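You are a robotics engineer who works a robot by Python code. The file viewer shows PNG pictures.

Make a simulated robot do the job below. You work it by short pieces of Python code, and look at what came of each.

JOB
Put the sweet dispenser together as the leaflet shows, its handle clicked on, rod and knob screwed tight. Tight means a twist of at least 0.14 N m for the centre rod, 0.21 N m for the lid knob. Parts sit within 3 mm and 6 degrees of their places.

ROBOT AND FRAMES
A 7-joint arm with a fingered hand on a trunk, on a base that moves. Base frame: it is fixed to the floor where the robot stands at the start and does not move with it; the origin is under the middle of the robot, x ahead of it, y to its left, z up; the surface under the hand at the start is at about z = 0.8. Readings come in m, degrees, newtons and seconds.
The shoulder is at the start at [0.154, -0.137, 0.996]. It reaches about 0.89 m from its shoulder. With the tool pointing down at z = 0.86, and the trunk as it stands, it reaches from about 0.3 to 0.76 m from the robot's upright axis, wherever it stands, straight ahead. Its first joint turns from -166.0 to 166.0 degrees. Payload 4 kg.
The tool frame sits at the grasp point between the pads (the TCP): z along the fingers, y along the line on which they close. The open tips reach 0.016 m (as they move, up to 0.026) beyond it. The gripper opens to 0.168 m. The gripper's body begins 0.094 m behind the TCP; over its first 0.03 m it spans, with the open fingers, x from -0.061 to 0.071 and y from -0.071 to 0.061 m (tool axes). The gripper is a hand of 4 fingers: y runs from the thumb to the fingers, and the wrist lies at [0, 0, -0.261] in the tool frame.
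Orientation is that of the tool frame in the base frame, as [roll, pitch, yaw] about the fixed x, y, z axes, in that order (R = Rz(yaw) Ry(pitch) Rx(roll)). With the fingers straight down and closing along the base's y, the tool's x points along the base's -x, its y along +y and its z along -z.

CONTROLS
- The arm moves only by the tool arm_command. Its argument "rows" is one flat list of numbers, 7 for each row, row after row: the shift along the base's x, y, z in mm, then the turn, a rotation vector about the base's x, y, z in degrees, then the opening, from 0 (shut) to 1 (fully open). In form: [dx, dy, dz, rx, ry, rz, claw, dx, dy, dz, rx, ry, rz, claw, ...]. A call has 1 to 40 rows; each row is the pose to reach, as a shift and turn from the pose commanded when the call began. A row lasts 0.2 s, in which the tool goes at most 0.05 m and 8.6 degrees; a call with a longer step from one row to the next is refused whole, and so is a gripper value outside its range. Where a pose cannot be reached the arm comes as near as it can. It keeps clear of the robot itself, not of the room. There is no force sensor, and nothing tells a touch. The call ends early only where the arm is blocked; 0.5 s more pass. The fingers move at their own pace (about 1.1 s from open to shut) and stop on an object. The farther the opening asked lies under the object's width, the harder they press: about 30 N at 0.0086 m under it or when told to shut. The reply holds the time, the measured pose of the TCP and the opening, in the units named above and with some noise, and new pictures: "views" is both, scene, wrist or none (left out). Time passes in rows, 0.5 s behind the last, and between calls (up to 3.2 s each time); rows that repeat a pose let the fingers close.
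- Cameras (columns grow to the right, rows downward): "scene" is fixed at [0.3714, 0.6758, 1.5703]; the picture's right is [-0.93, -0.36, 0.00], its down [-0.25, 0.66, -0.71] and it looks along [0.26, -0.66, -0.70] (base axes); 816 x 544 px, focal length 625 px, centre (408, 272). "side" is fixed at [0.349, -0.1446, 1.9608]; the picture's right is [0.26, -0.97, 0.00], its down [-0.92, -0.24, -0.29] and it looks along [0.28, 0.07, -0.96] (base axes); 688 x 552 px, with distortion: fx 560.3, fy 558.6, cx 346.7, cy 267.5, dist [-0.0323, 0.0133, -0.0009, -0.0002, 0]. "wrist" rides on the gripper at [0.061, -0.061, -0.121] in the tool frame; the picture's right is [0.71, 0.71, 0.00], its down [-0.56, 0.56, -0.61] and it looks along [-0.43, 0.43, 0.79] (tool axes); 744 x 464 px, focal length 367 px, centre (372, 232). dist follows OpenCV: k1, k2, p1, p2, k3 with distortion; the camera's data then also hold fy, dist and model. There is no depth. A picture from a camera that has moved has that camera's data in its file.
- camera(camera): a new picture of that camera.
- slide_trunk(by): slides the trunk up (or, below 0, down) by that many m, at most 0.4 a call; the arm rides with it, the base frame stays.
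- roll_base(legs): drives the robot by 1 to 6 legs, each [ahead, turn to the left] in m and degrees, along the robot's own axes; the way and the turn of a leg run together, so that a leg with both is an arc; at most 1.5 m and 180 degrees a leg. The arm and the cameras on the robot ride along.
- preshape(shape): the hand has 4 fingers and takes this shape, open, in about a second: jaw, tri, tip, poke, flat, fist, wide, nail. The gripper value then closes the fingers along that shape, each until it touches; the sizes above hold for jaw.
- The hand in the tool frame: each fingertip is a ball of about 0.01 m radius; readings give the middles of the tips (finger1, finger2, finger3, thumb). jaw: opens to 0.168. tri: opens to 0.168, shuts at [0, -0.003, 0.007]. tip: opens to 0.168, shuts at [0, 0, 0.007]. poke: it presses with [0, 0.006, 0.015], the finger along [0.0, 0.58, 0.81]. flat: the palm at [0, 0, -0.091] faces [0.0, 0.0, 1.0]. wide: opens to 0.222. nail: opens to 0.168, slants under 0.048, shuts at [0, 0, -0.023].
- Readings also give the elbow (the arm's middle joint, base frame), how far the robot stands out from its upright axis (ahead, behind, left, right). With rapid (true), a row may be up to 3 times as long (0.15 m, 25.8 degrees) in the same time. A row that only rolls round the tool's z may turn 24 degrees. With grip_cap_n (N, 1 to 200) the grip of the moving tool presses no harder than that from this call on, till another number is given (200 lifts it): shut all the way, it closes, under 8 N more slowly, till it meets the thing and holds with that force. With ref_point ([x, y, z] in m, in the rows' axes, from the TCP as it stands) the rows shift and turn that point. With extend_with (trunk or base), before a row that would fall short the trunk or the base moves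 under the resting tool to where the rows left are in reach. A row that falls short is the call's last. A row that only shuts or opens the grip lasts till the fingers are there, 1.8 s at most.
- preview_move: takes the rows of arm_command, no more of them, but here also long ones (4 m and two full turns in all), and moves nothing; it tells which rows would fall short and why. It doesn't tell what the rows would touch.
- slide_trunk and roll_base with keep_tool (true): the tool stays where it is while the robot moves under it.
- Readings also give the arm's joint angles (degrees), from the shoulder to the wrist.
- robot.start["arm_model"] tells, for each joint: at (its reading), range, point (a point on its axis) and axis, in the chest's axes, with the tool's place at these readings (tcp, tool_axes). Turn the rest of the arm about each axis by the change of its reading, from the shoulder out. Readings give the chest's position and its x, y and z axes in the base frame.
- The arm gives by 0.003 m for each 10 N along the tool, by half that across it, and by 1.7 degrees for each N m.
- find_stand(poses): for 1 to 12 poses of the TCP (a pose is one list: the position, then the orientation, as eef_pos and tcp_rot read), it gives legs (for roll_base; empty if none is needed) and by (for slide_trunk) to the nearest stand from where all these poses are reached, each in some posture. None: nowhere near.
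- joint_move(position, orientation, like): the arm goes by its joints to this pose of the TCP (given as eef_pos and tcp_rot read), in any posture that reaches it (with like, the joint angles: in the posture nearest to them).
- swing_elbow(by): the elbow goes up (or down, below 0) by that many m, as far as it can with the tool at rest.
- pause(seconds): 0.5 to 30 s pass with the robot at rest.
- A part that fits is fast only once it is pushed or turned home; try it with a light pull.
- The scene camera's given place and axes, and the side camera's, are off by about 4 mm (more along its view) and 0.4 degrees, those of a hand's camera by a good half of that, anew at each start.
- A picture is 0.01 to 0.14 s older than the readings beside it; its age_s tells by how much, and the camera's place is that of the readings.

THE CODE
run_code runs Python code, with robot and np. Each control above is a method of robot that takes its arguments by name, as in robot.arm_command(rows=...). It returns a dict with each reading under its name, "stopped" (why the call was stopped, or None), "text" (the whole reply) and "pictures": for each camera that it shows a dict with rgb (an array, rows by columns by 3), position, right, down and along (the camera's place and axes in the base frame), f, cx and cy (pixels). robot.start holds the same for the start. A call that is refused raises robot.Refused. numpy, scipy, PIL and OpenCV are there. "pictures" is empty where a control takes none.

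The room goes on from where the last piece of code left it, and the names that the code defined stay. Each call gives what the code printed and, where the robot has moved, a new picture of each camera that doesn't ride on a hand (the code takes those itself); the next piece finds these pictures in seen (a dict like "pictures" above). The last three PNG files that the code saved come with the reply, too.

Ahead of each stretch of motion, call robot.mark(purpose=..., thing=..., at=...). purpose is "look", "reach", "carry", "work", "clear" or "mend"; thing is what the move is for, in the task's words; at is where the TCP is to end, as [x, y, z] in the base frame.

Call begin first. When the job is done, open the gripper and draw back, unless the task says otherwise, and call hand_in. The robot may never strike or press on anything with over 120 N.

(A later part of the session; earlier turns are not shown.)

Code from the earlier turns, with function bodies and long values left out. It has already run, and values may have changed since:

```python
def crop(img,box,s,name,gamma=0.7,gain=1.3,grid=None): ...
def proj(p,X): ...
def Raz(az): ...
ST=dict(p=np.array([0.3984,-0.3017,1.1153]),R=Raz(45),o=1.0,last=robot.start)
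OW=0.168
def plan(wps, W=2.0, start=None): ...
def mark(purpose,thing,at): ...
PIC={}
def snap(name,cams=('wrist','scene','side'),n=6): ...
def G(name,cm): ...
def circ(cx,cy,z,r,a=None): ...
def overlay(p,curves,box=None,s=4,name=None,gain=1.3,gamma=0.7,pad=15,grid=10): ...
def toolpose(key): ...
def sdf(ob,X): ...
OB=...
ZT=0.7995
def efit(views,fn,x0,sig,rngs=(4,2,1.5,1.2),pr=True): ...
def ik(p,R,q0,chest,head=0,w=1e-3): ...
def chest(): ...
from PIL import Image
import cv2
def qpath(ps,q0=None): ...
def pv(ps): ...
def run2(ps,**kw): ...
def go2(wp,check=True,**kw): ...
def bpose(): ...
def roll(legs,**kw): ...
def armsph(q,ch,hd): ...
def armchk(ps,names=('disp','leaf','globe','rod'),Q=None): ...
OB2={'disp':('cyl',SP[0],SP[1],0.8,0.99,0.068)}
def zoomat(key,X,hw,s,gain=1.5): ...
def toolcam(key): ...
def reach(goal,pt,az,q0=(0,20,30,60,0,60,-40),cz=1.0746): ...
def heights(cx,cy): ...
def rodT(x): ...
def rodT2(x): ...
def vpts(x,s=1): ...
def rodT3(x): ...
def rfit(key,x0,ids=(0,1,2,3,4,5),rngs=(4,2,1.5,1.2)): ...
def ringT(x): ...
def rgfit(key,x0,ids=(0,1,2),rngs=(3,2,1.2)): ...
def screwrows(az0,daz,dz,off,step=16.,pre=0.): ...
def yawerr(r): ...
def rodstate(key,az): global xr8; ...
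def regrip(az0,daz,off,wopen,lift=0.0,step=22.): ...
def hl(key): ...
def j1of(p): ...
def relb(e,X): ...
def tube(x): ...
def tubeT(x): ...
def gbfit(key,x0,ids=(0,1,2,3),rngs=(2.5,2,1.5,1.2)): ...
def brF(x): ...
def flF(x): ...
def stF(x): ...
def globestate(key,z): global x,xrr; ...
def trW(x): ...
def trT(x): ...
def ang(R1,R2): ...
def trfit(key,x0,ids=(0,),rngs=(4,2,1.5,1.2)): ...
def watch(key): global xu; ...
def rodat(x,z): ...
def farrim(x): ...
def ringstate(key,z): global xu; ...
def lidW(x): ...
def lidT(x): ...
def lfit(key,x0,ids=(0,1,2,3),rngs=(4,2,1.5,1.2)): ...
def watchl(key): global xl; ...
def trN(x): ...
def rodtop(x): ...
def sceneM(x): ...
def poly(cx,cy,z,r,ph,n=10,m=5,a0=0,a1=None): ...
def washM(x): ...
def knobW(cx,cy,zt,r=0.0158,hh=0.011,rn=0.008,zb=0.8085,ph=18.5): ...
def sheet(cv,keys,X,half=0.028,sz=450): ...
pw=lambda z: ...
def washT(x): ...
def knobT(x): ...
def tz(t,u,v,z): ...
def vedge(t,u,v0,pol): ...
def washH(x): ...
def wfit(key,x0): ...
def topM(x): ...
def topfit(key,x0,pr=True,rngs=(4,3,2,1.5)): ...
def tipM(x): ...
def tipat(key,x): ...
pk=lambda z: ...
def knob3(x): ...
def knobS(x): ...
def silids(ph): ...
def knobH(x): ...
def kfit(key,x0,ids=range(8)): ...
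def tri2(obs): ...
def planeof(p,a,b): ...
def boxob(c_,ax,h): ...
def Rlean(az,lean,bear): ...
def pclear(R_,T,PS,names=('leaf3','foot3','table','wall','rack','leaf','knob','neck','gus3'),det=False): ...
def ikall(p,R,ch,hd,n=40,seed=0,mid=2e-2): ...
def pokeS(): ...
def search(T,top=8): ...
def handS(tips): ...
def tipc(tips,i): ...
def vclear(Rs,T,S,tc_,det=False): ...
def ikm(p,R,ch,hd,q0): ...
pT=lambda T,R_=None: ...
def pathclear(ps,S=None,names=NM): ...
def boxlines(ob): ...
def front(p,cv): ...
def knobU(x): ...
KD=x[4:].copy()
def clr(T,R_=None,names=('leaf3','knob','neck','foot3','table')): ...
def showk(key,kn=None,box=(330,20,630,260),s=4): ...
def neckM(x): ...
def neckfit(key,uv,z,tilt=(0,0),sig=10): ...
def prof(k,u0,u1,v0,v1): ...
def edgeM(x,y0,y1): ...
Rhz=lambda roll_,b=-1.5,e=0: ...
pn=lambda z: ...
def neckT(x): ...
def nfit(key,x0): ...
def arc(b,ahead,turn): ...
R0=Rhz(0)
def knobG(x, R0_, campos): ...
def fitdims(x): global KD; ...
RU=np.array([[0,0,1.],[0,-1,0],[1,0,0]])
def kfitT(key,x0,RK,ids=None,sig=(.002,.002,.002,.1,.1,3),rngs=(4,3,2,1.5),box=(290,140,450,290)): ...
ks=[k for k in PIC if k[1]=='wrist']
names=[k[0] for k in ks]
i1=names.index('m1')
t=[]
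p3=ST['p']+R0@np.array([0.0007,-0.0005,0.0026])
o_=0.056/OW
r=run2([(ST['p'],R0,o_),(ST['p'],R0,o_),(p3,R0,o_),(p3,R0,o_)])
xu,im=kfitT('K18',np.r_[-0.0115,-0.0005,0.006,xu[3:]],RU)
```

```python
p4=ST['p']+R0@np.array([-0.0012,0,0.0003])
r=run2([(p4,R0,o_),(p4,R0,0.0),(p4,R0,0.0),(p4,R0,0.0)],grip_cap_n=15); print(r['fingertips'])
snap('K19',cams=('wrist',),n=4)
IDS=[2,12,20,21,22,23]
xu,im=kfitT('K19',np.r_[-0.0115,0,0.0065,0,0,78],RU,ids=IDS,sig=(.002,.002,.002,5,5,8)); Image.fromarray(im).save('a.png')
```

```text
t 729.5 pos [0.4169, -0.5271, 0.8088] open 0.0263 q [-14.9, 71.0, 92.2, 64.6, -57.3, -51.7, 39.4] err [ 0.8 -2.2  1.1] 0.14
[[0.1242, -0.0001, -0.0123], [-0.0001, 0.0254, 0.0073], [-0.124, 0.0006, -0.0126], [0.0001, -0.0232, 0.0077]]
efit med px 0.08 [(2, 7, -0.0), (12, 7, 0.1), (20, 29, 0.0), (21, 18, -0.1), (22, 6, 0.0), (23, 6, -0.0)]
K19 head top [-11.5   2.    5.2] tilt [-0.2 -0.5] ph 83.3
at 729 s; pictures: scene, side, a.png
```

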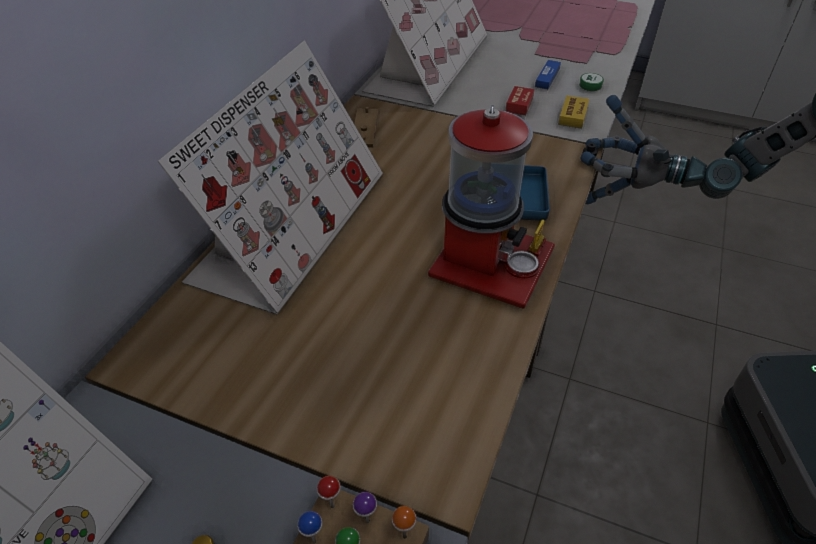

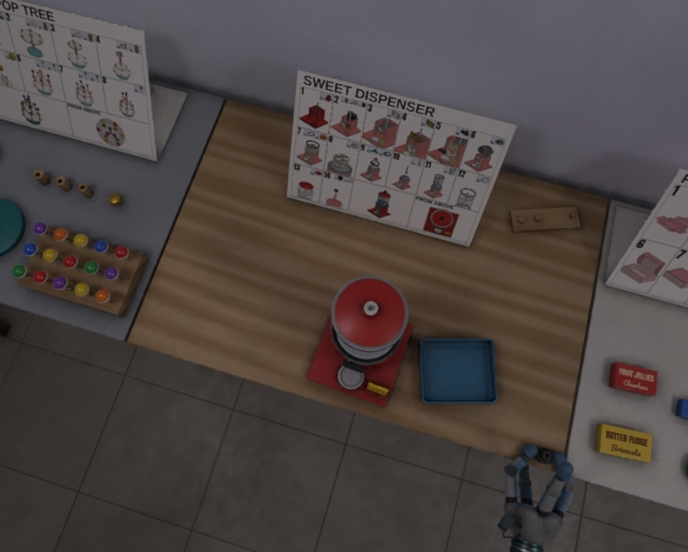

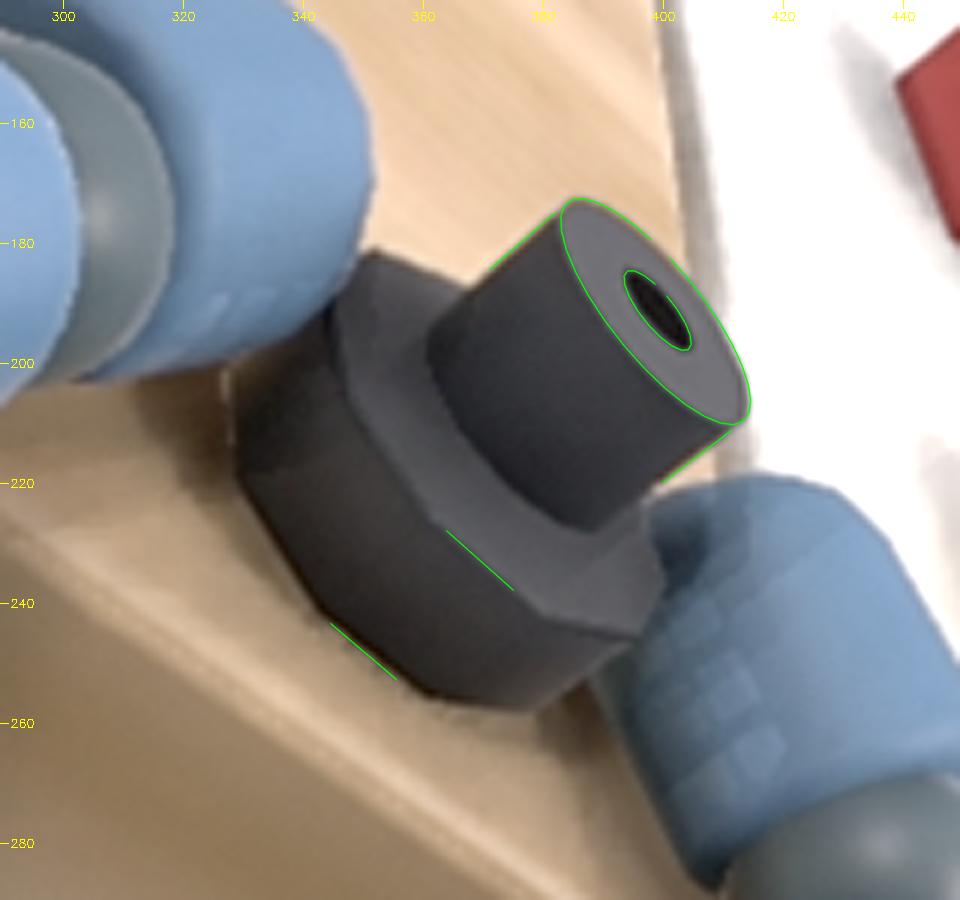

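```python
zg=ST['p'][2]
r=go2([(ST['p']+[0,0,0.0095],None,None,0.06)]); print(r['fingertips'])
snap('K20',cams=('wrist','scene'),n=4)
xu,im=kfitT('K20',xu,RU,ids=IDS,sig=(.002,.002,.002,5,5,8)); Image.fromarray(im).save('a.png')
```

```text
t 731.0 pos [0.4151, -0.5272, 0.8178] open 0.0267 q [-15.7, 72.1, 90.4, 66.4, -57.6, -51.4, 39.2] err [-1.  -2.3  0.6] 0.22
[[0.0976, 0.0005, 0.0051], [-0.0004, 0.0229, 0.0075], [-0.0991, 0.0004, 0.0052], [0.0002, -0.0221, 0.0061]]
efit med px 0.1 [(2, 7, -0.0), (12, 7, 0.2), (20, 28, 0.0), (21, 18, -0.1), (22, 6, 0.1), (23, 6, -0.1)]
K20 head top [-11.5   1.5   4.4] tilt [-0.  -0.8] ph 85.9
at 731 s; pictures: scene, side, a.png
```

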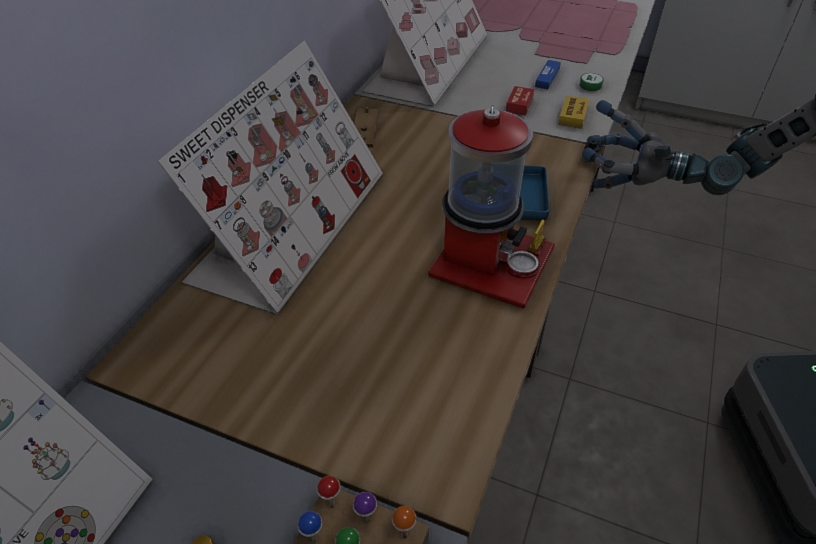

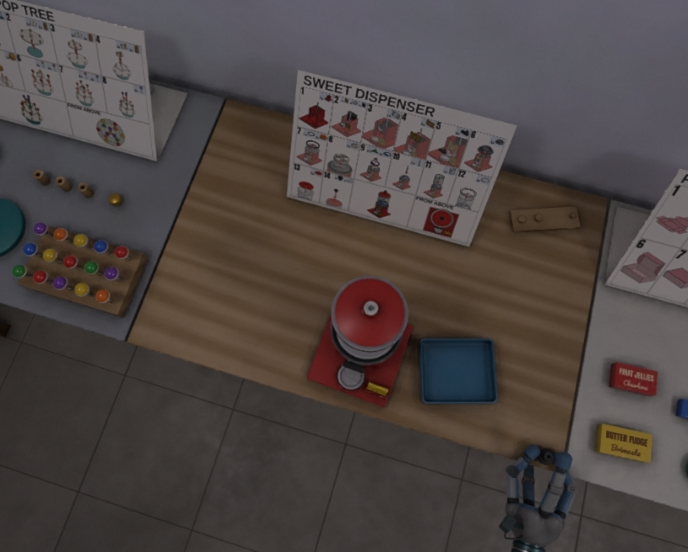

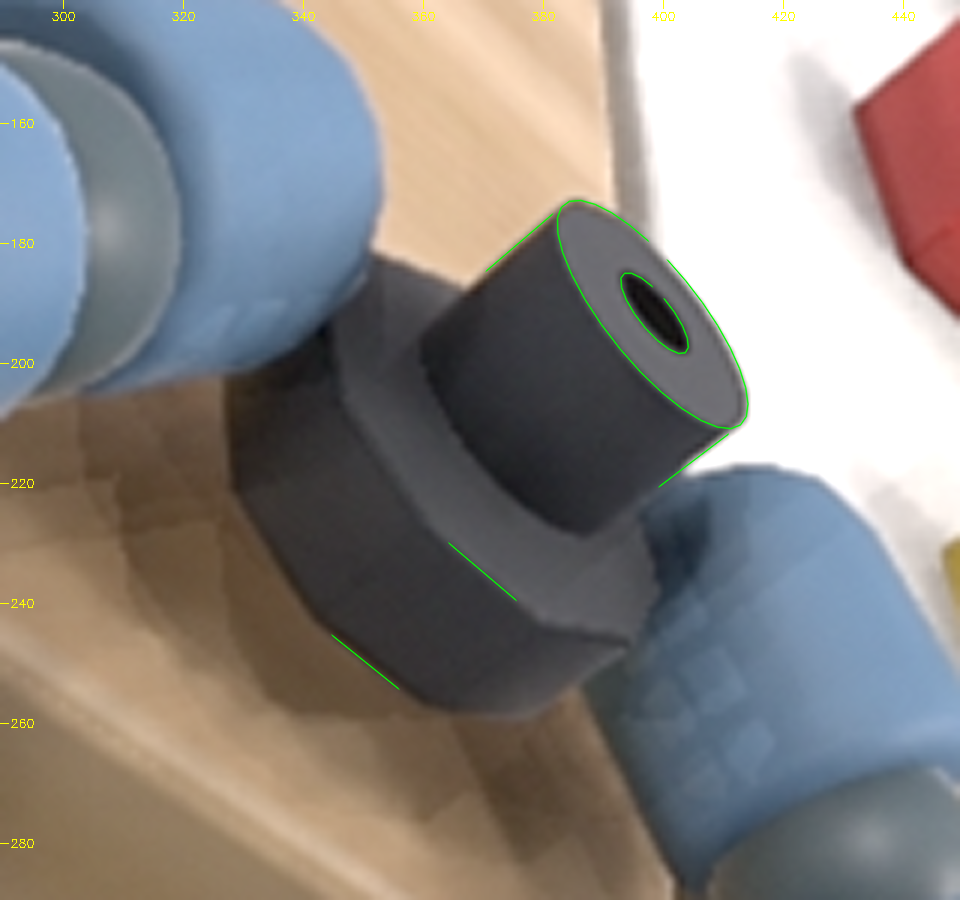

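```python
r=go2([(ST['p']+R0@[0.004,0,-0.010],None,None,0.08)]); print(r['fingertips'])
snap('K21',cams=('wrist',),n=4)
xu,im=kfitT('K21',xu,RU,ids=IDS,sig=(.002,.002,.002,5,5,8)); Image.fromarray(im).save('a.png')
p=G('K21','wrist'); Pt,Rt=toolpose(('K21','wrist')); print(Pt)
Image.fromarray(overlay(p,edgeM([0.397,0.0265],-0.7,-0.45),box=(0,0,744,464),s=1.6,gain=1.6,grid=40)).save('b.png')
```

```text
t 732.4 pos [0.4059, -0.5251, 0.8216] open 0.0267 q [-17.5, 75.0, 89.5, 68.4, -59.7, -51.2, 37.0] err [-0.2 -0.5  0.4] 0.14
[[0.0974, -0.0001, 0.0048], [-0.0004, 0.0229, 0.0075], [-0.0969, 0.0002, 0.0054], [0.0002, -0.0221, 0.0061]]
efit med px 0.09 [(2, 7, -0.1), (12, 7, 0.2), (20, 28, 0.0), (21, 18, -0.1), (22, 6, 0.1), (23, 6, -0.1)]
K21 head top [-11.5   1.5   4.4] tilt [-0.1 -0.7] ph 86.3
[ 0.40703382 -0.5236366   0.82105371]
at 732 s; pictures: scene, side, a.png, b.png
```

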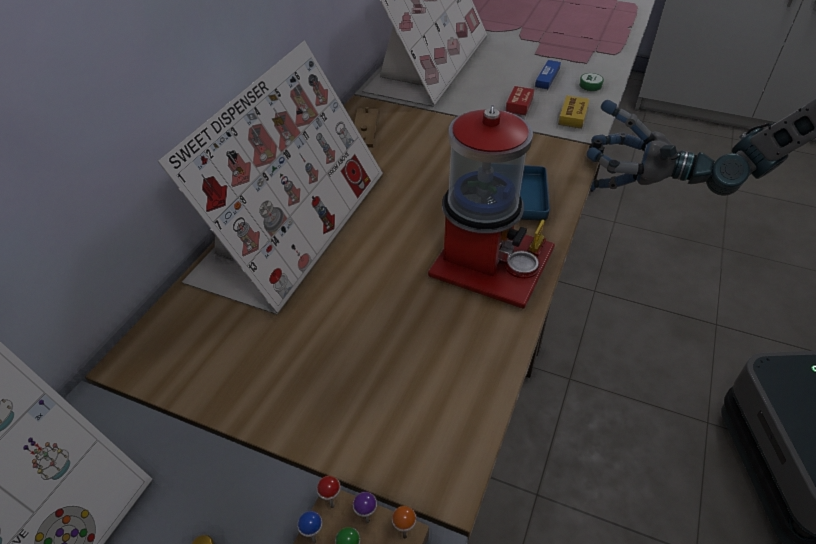

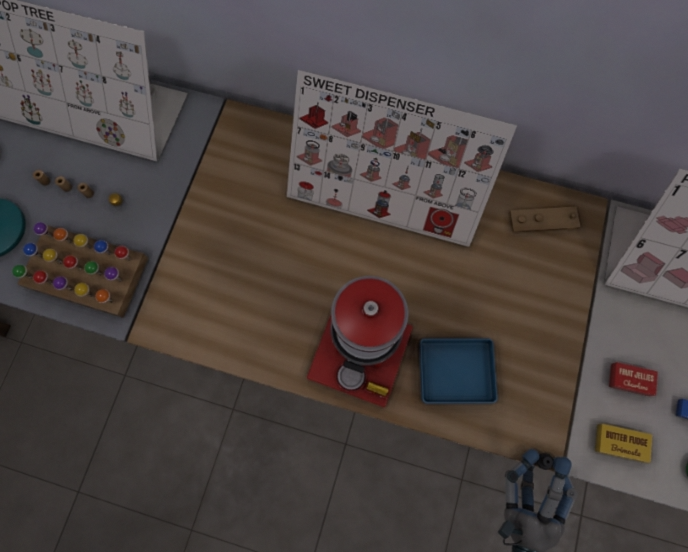

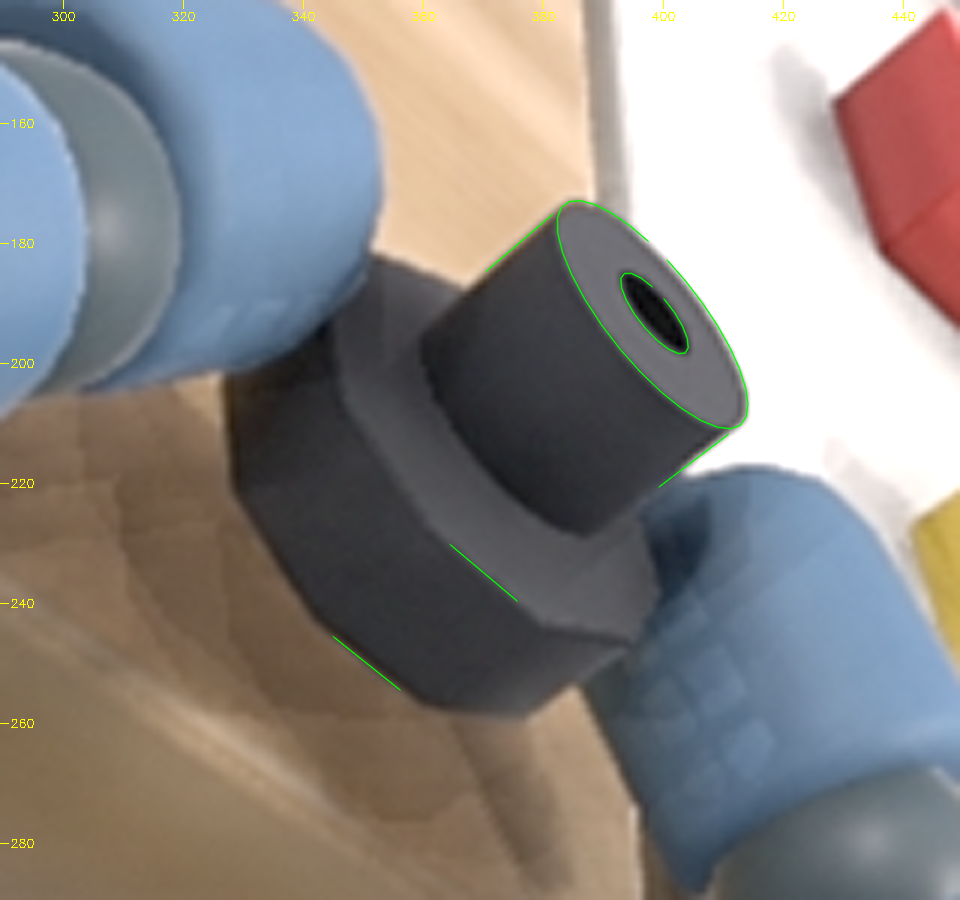

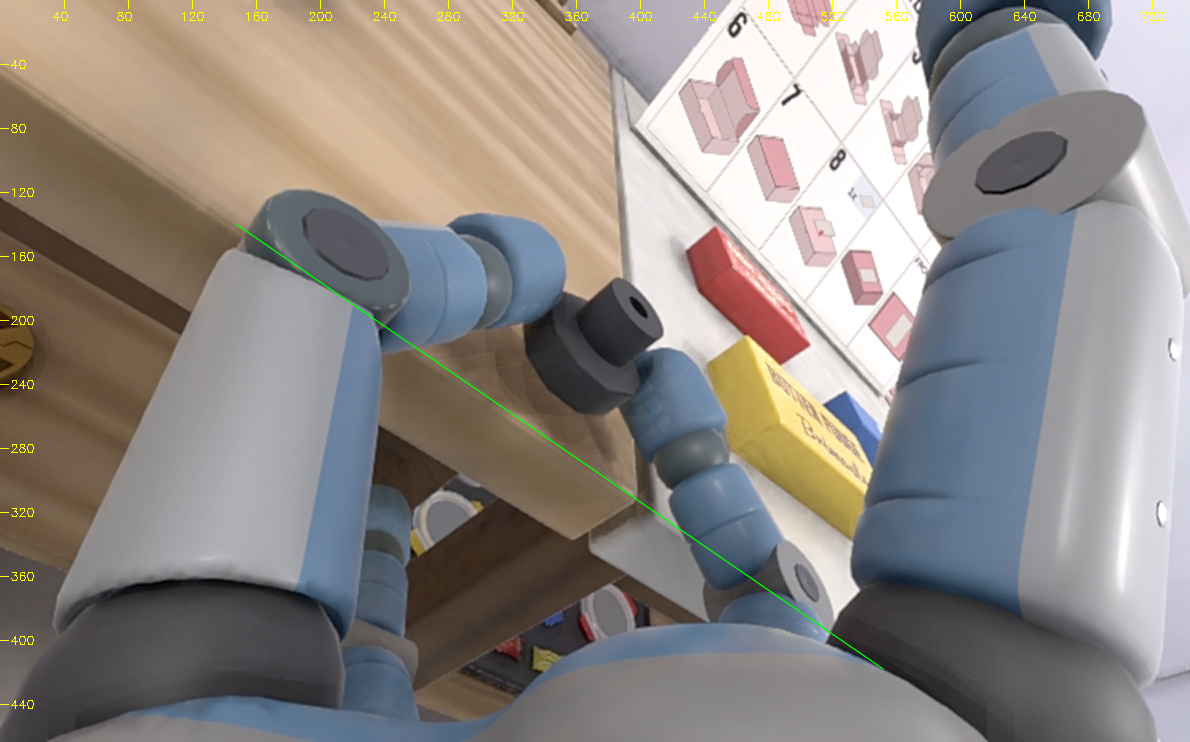

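```python
pa=ST['p'].copy(); pb=pa+R0@[0,0,-0.039]; pc=pa+R0@[0.001,0,0.010]
mark('mend','lid knob',pc-[0,0,0.009])
ps=plan([(pb,None,None,0.14)])
n=20; s_=np.linspace(0,1,n+1)[1:]; s_=0.5*(s_+s_*s_*(3-2*s_))
ps+=[(pb,Rhz(-180*t),0.0) for t in s_]
ps+=plan([(pc,None,None,0.14)],start=dict(p=pb,R=Rhz(-180),o=0.0))
print(len(ps),pv(ps)[:200]); armchk(ps,names=('table',))
```

```text
39 every row is in reach
fingertips at the last pose, as now bent (base frame): [[0.421, -0.527, 0.726], [0.424, -0.504, 0.823], [0.422, -0.527, 0.92], [0.422, -0.549, 0.823]]
arm: {'table': (168, 38, 15)} ik err 0.0 margin [107.  21.  13.  24.  16.  64.  56.] end [ -43.   98.  105.   26.  -37.  -34. -113.]
at 732 s; pictures: scene, side
```

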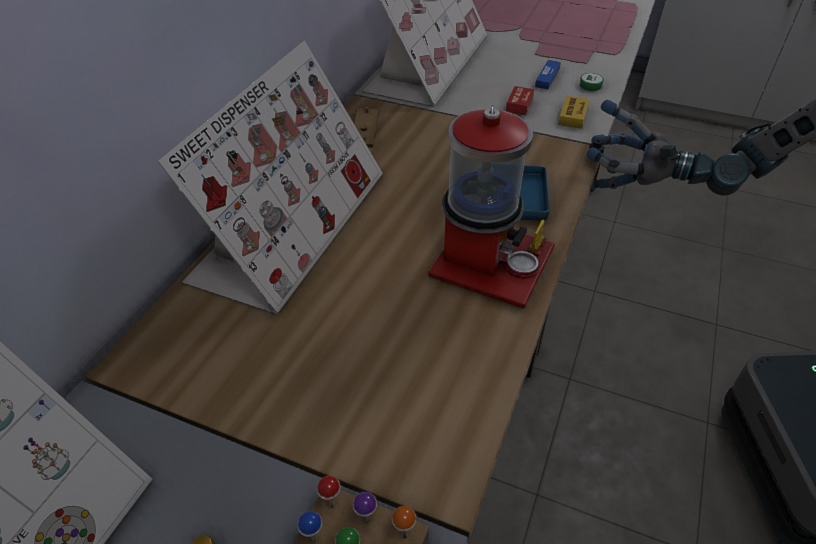

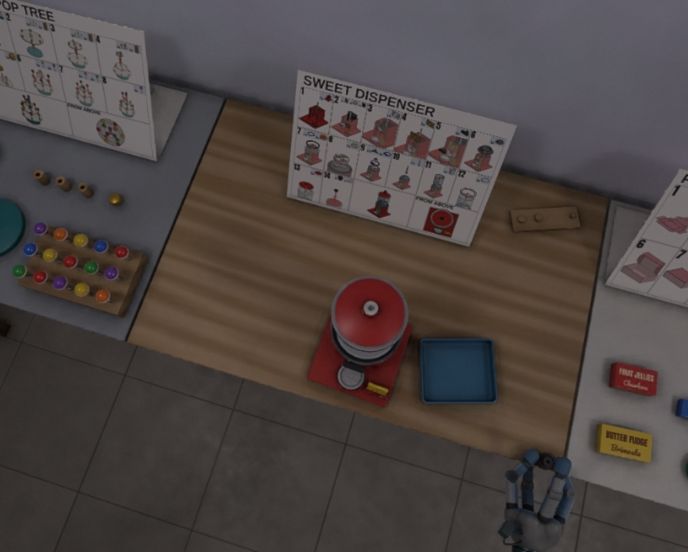

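```python
ps=plan([(pb,None,None,0.14)])
ps+=[(pb,Rhz(-179.6*t),0.0) for t in s_]
ps+=plan([(pc,None,None,0.14)],start=dict(p=pb,R=Rhz(-179.6),o=0.0))
r=run2(ps); print(r['fingertips'])
snap('K22',n=4)
xu,im=kfitT('K22',xu,RU,ids=IDS,sig=(.002,.002,.002,5,5,8)); Image.fromarray(im).save('a.png')
p=G('K22','wrist'); Pt,Rt=toolpose(('K22','wrist')); print(Pt)
Image.fromarray(overlay(p,edgeM([0.397,0.0265],-0.6,-0.4),box=(0,0,744,464),s=1.6,gain=1.6,grid=40)).save('b.png')
```

```text
t 740.6 pos [0.4156, -0.5273, 0.8221] open 0.0268 q [-43.0, 97.8, 105.4, 24.9, -37.3, -33.8, -112.8] err [-0.5 -2.4 -0.1] 0.22
[[0.0974, -0.0001, 0.0048], [-0.0004, 0.0229, 0.0075], [-0.0969, 0.0002, 0.0054], [0.0002, -0.0221, 0.0061]]
efit med px 0.12 [(2, 7, 0.1), (12, 0, None), (20, 15, -0.1), (21, 11, 0.1), (22, 5, 0.2), (23, 6, -0.1)]
K22 head top [-11.3   1.2   4.3] tilt [ 0.6 -0.5] ph 86.9
[ 0.41652063 -0.52596292  0.82172083]
at 741 s; pictures: scene, side, a.png, b.png
```

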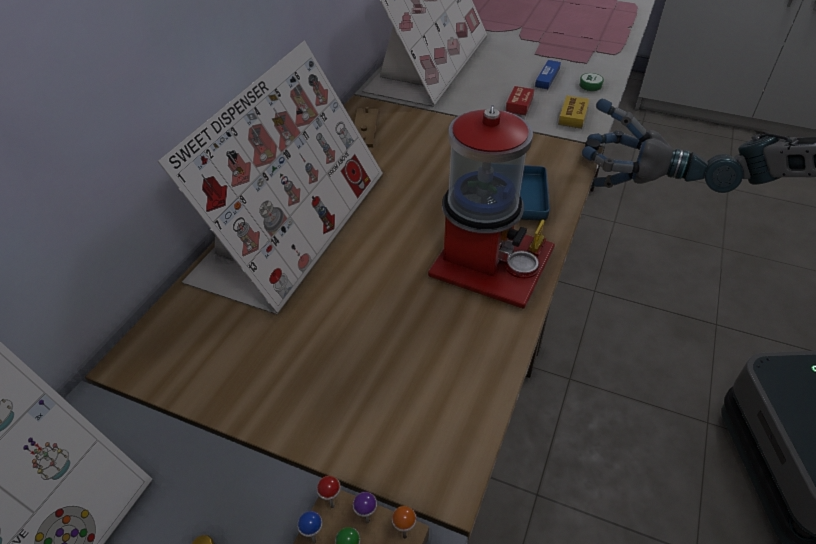

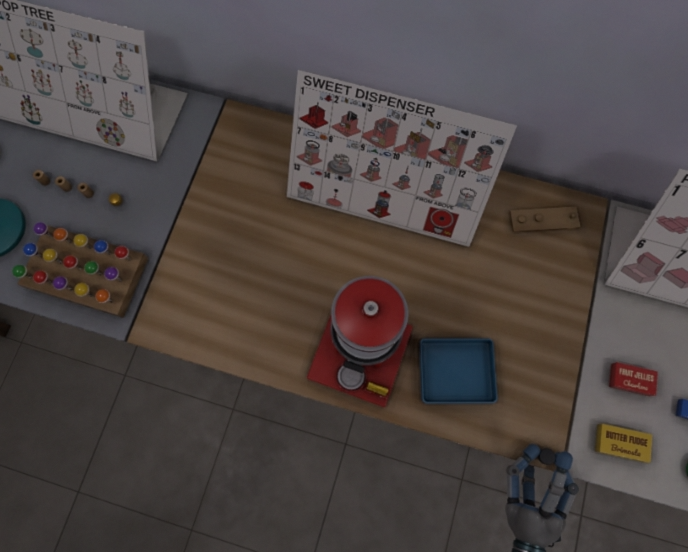

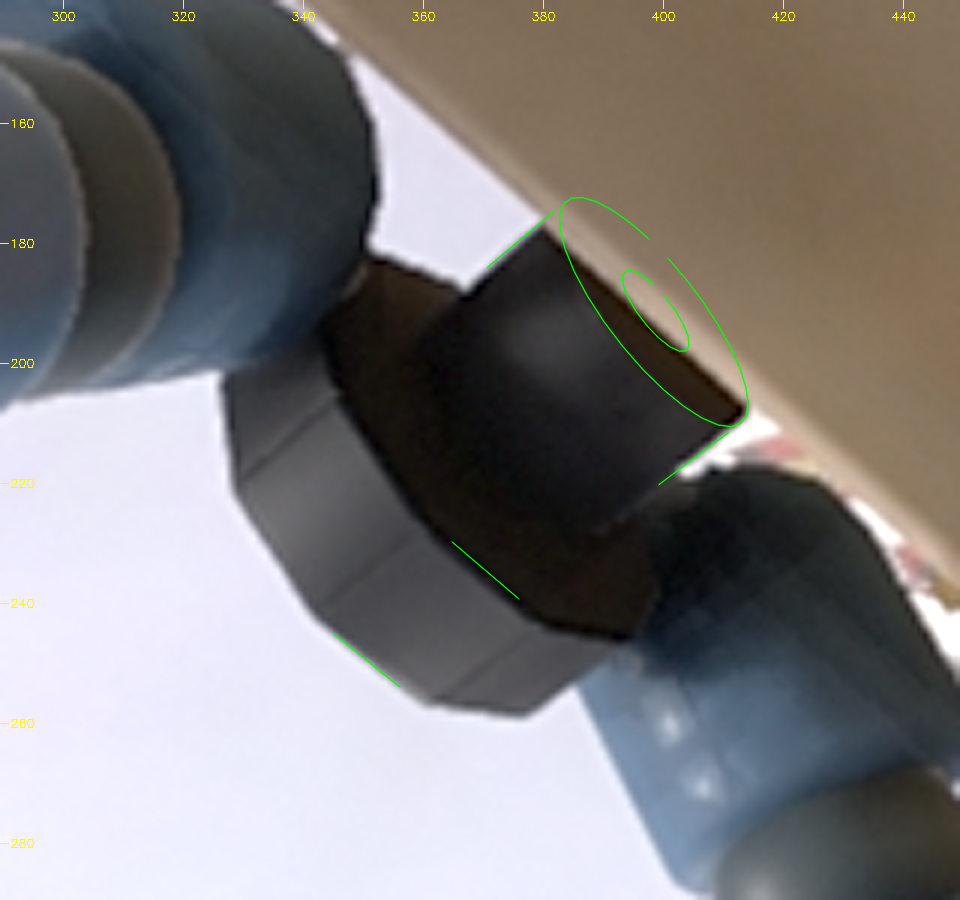

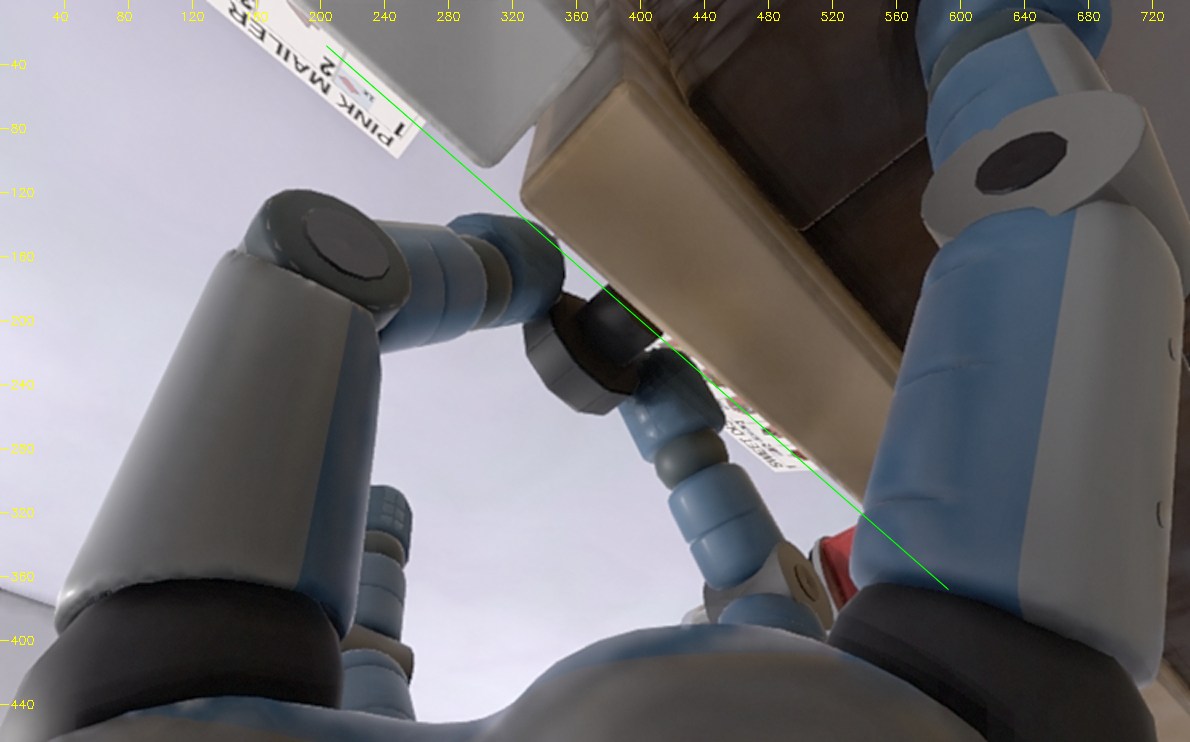

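```python
def edgeT(key,x0):
    tc=toolcam(key); f=lambda x:[np.c_[np.full(12,x[0]),np.linspace(a,b,12),np.full(12,-0.0185)] for a,b in ((-0.020,-0.017),(0.03,0.06))]
    x=efit([(tc,[1])],f,[x0],[.005],rngs=(8,4,2,1.5)); print(key,'table top at tool x',round(x[0]*1e3,1),'neck end',round((xu[0]+KD[3])*1e3,1)); return x[0]
xt_=edgeT('K22',0.0235)
r=go2([(ST['p']+[0,0,-0.0098],None,None,0.06)]); print(r['fingertips'])
snap('K23',n=4); edgeT('K23',xt_-0.0095)
xu2,im=kfitT('K23',xu,RU,ids=[1,2,3,11,12,13],sig=(.002,.0002,.002,1,5,1)); Image.fromarray(im).save('a.png')
Image.fromarray(zoomat(('K23','scene'),[0.42,-0.526,0.812],22,18,gain=2.2)).save('b.png')
```

```text
efit med px 0.33 [(1, 12, 0.0)]
K22 table top at tool x 23.0 neck end 14.4
t 742.3 pos [0.4167, -0.5267, 0.8152] open 0.0268 q [-40.0, 95.1, 105.9, 26.9, -38.7, -35.9, -114.9] err [ 0.6 -1.8  2.8] 0.24
[[0.0974, -0.0001, 0.0048], [-0.0004, 0.0229, 0.0075], [-0.0976, 0.0, 0.0049], [0.0002, -0.0221, 0.0061]]
efit med px 0.18 [(1, 11, -0.0)]
K23 table top at tool x 15.6 neck end 14.4
efit med px 0.3 [(1, 7, -0.0), (2, 7, -0.7), (3, 7, -0.1), (11, 7, 0.9), (12, 7, -0.1), (13, 7, 0.3)]
K23 head top [-10.8   1.2   4. ] tilt [ 0.5 -5.4] ph 86.9
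at 742 s; pictures: scene, side, a.png, b.png
```

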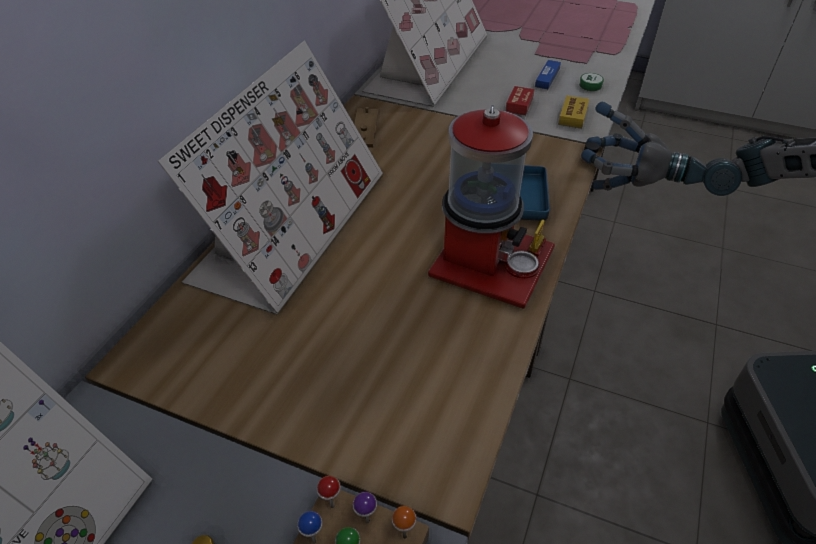

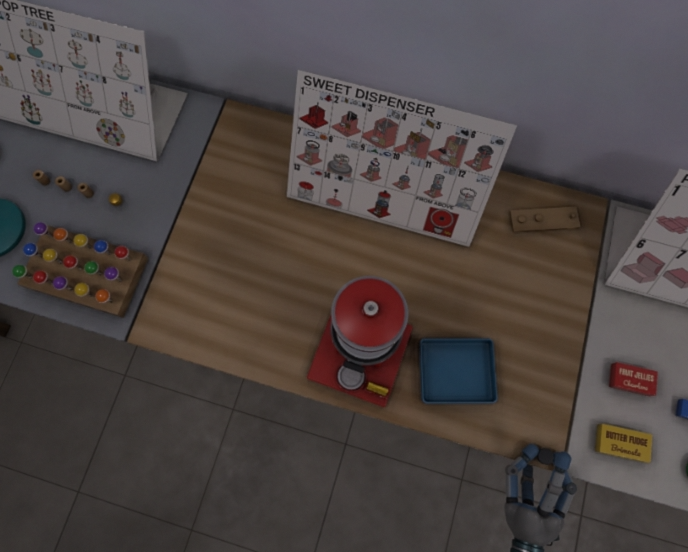

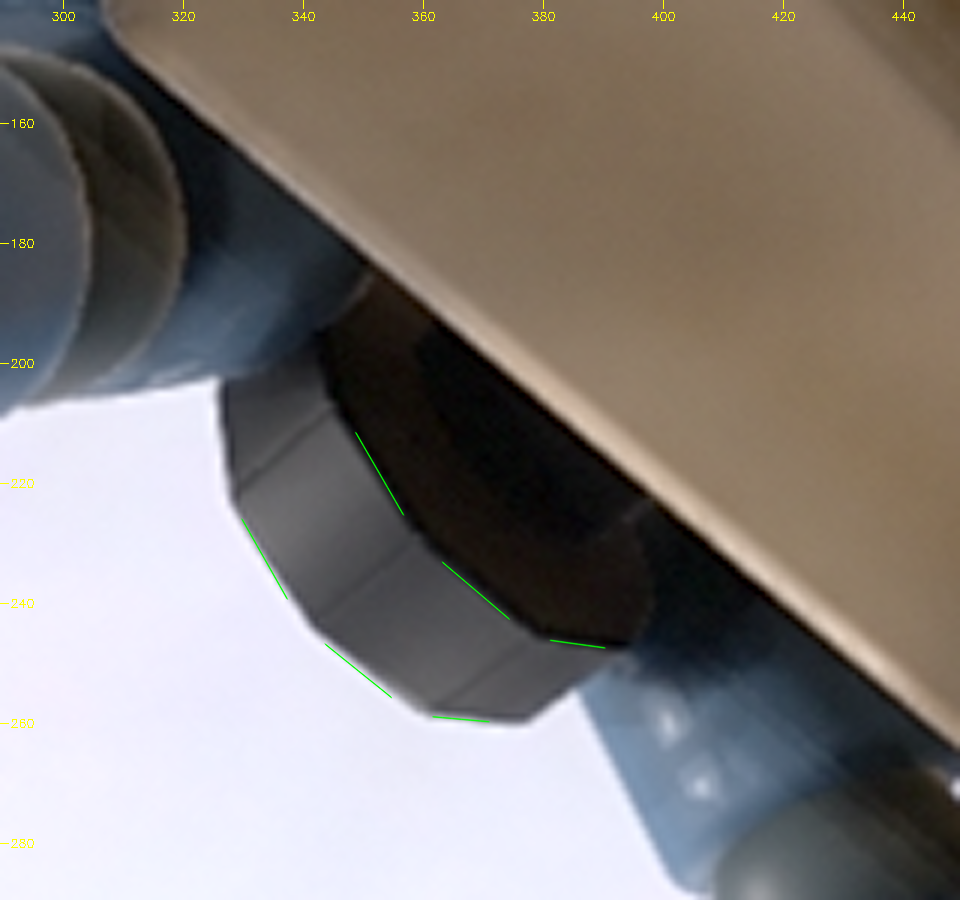

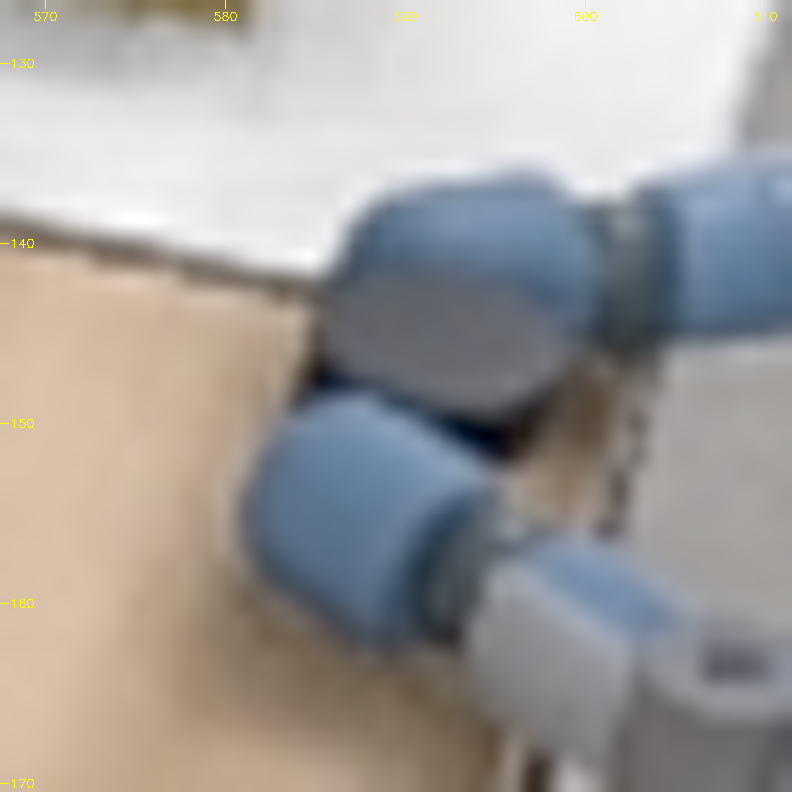

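```python
p5=ST['p']+[0,0,0.0022]; Rr=ST['R']; o_=0.07/OW
r=run2([(p5,Rr,0.0),(p5,Rr,0.0),(p5,Rr,o_),(p5,Rr,o_)]); print(r['fingertips'])
snap('K24',n=4)
Image.fromarray(np.hstack([crop(PIC['K24','wrist']['rgb'],(260,110,480,330),3.6,None,gain=2),zoomat(('K24','scene'),[0.42,-0.526,0.812],22,18,gain=2.2)])).save('b.png')
```

```text
t 744.5 pos [0.4151, -0.5284, 0.8153] open 0.0701 q [-40.4, 95.6, 105.6, 27.1, -38.7, -35.6, -114.8] err [-1.  -3.5  0.7] 0.27
[[0.1235, 0.0001, -0.0131], [-0.0008, 0.0438, 0.0071], [-0.1236, -0.0002, -0.0121], [0.0002, -0.0442, 0.0057]]
at 744 s; pictures: scene, side, b.png
```

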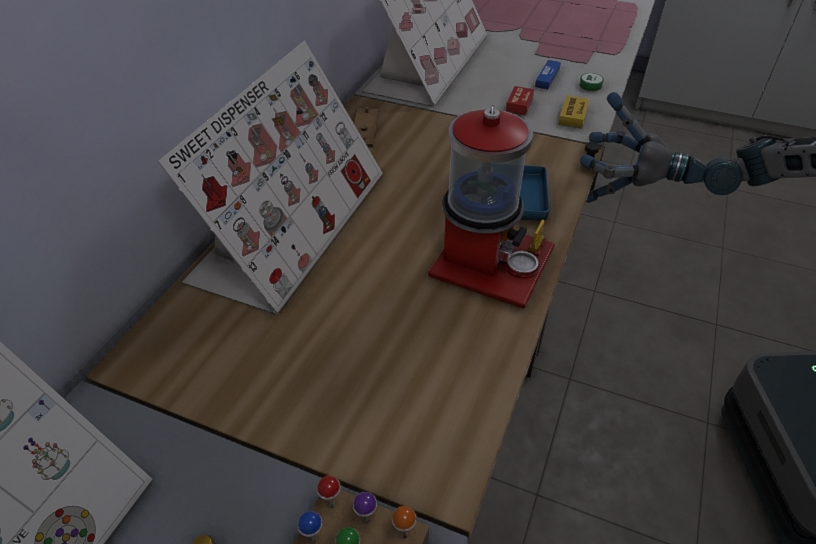

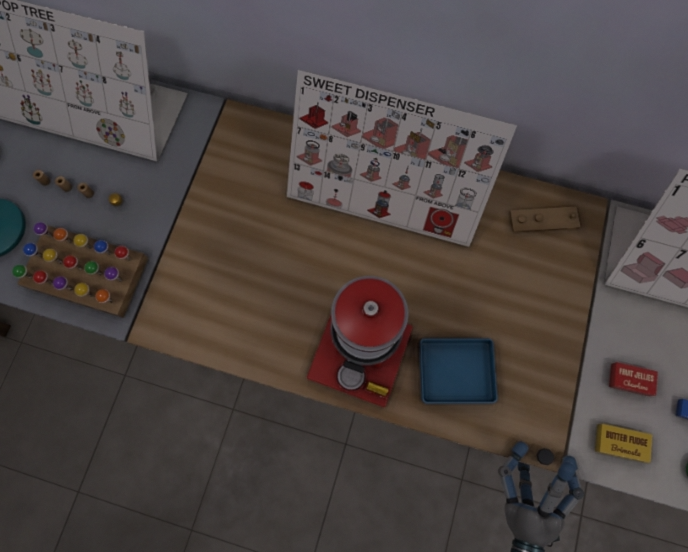

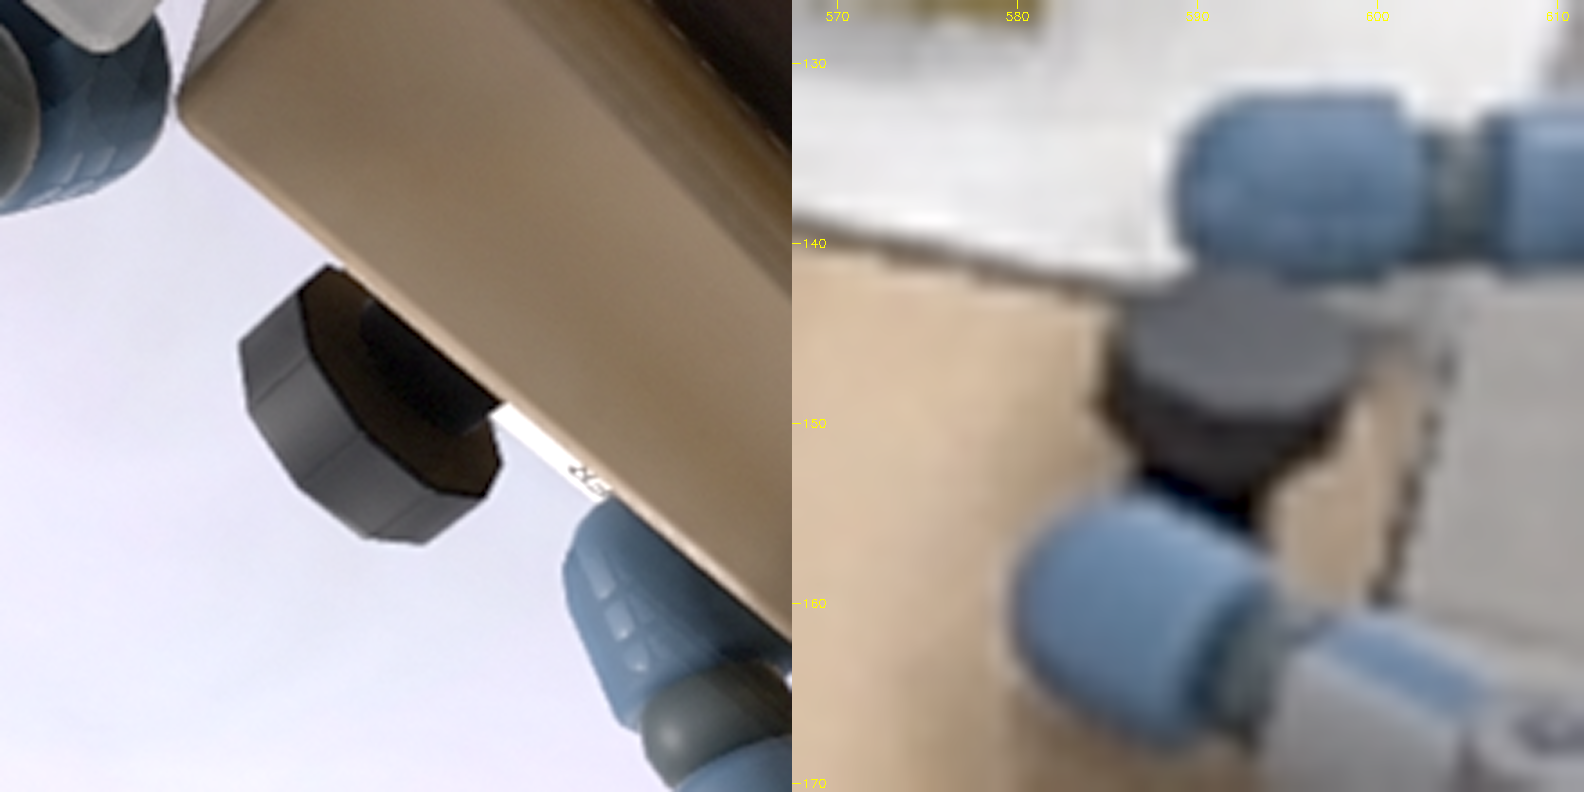

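```python
b0=bpose(); Lf=0.45; dv=Lf*np.array([np.cos(np.radians(b0[2])),np.sin(np.radians(b0[2])),0])
KN3=np.array([0.420,-0.5275,ZT]); Rv=Raz(13)
pPre=np.r_[KN3[:2],0.91]-dv; print(pPre)
wp=[(ST['p']+R0@[0,0,-0.03]+[0,0,0.002],None,None,0.3),(ST['p']+[-0.09,0,0.01],None,None,0.7),([0.17,-0.61,0.87],Rlean(30,45,178),None,1),(pPre,Rv,None,1)]
ps=plan(wp); print(len(ps),pv(ps)[:200]); armchk(ps,names=('table',)); Qe=qpath(ps)[-1,:7]
ch_=chest()[0]+dv; hd_=chest()[1]
for p_,R_ in ((np.r_[KN3[:2],0.826],Rv),([0.55,-0.31,0.87],Rv),([0.55,-0.30,1.15],Rv),([0.555,-0.129,1.15],Rv),([0.555,-0.129,1.12],Raz(-190)),([0.555,-0.129,1.12],Raz(-60)),([0.555,-0.129,1.12],Raz(130))):
    Qe,e=ik(np.array(p_),R_,Qe,ch_,hd_); A_=armsph(Qe,ch_,hd_); print(Qe.round(0),e,{n:round((sdf(OB2[n] if n in OB2 else OB[n],A_[:,:3])-A_[:,3]).min()*1e3) for n in ('disp','globe','table')})
```

```text
[ 0.00701042 -0.70621655  0.91      ]
19 every row is in reach
fingertips at the last pose, as now bent (base frame): [[-0.098, -0.643, 0.924], [0.031, -0.671, 0.904], [0.113, -0.774, 0.922], [-0.016, -0.746, 0.903]]
arm: {'table': (460, 18, 15)} ik err 0.0 margin [89.  0. 13. 26. 41. 48. 52.] end [ -41.  119.   42.   71.   -0.   67. -113.]
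[ -43.  121.   50.   73.   -0.   56. -113.] 0.0 {'disp': 277, 'globe': 230, 'table': 212}
[-56. 102.  46.  72.  -0.  62. -81.] 0.0 {'disp': 152, 'globe': 63, 'table': 256}
[-33.  78.  27.  47.   0. 107. -80.] 0.0 {'disp': 255, 'globe': 217, 'table': 228}
[-44.  67.  28.  45.   0. 107. -58.] 0.0 {'disp': 280, 'globe': 215, 'table': 252}
[  24.  -24.    8.   80.  -20.   92. -172.] 2.7 {'disp': 222, 'globe': 194, 'table': 167}
[  53.  -77.   30.   54.  -84.  115. -172.] 157.8 {'disp': 276, 'globe': 205, 'table': 181}
[  59.  -72.   28.   51.    0.  101. -139.] 0.0 {'disp': 293, 'globe': 223, 'table': 188}
at 744 s; pictures: scene, side
```

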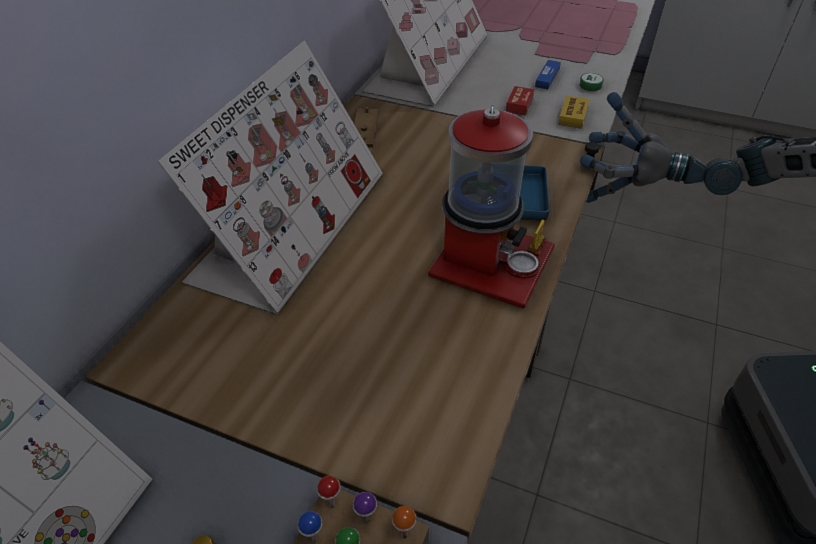

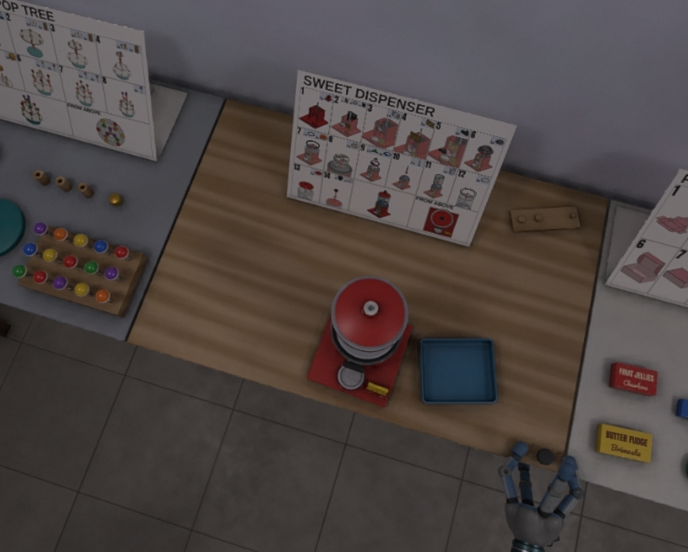

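```python
mark('mend','lid knob',np.r_[KN3[:2],0.826])
r=go2(wp)
if r and not r['stopped']:
    r=robot.preshape(shape='jaw'); ST['last']=r; ST['o']=1.0
    r=roll([[Lf,0]])
    snap('K25'); p=G('K25','wrist')
    Image.fromarray(overlay(p,[circ(KN3[0],KN3[1],ZT+KD[3],0.0158)]+edgeM([0.397,0.0265],-0.6,-0.4),box=(200,0,560,260),s=3,gain=1.6,grid=40)).save('a.png')
```

```text
t 748.8 pos [0.0049, -0.7065, 0.9099] open 0.0702 q [-22.6, 104.0, 30.2, 89.6, -0.6, 60.2, -115.5] err [-2.1 -0.3 -0.1] 0.22
t 752.6 None base [0.0252, -0.309, 23.1] tcp [0.4229, -0.5311, 0.9109] [179.8, 0.1, 147.6] q [-22.6, 104.0, 30.3, 89.6, -0.5, 60.1, -115.5] open 0.1674
at 753 s; pictures: scene, side, a.png
```

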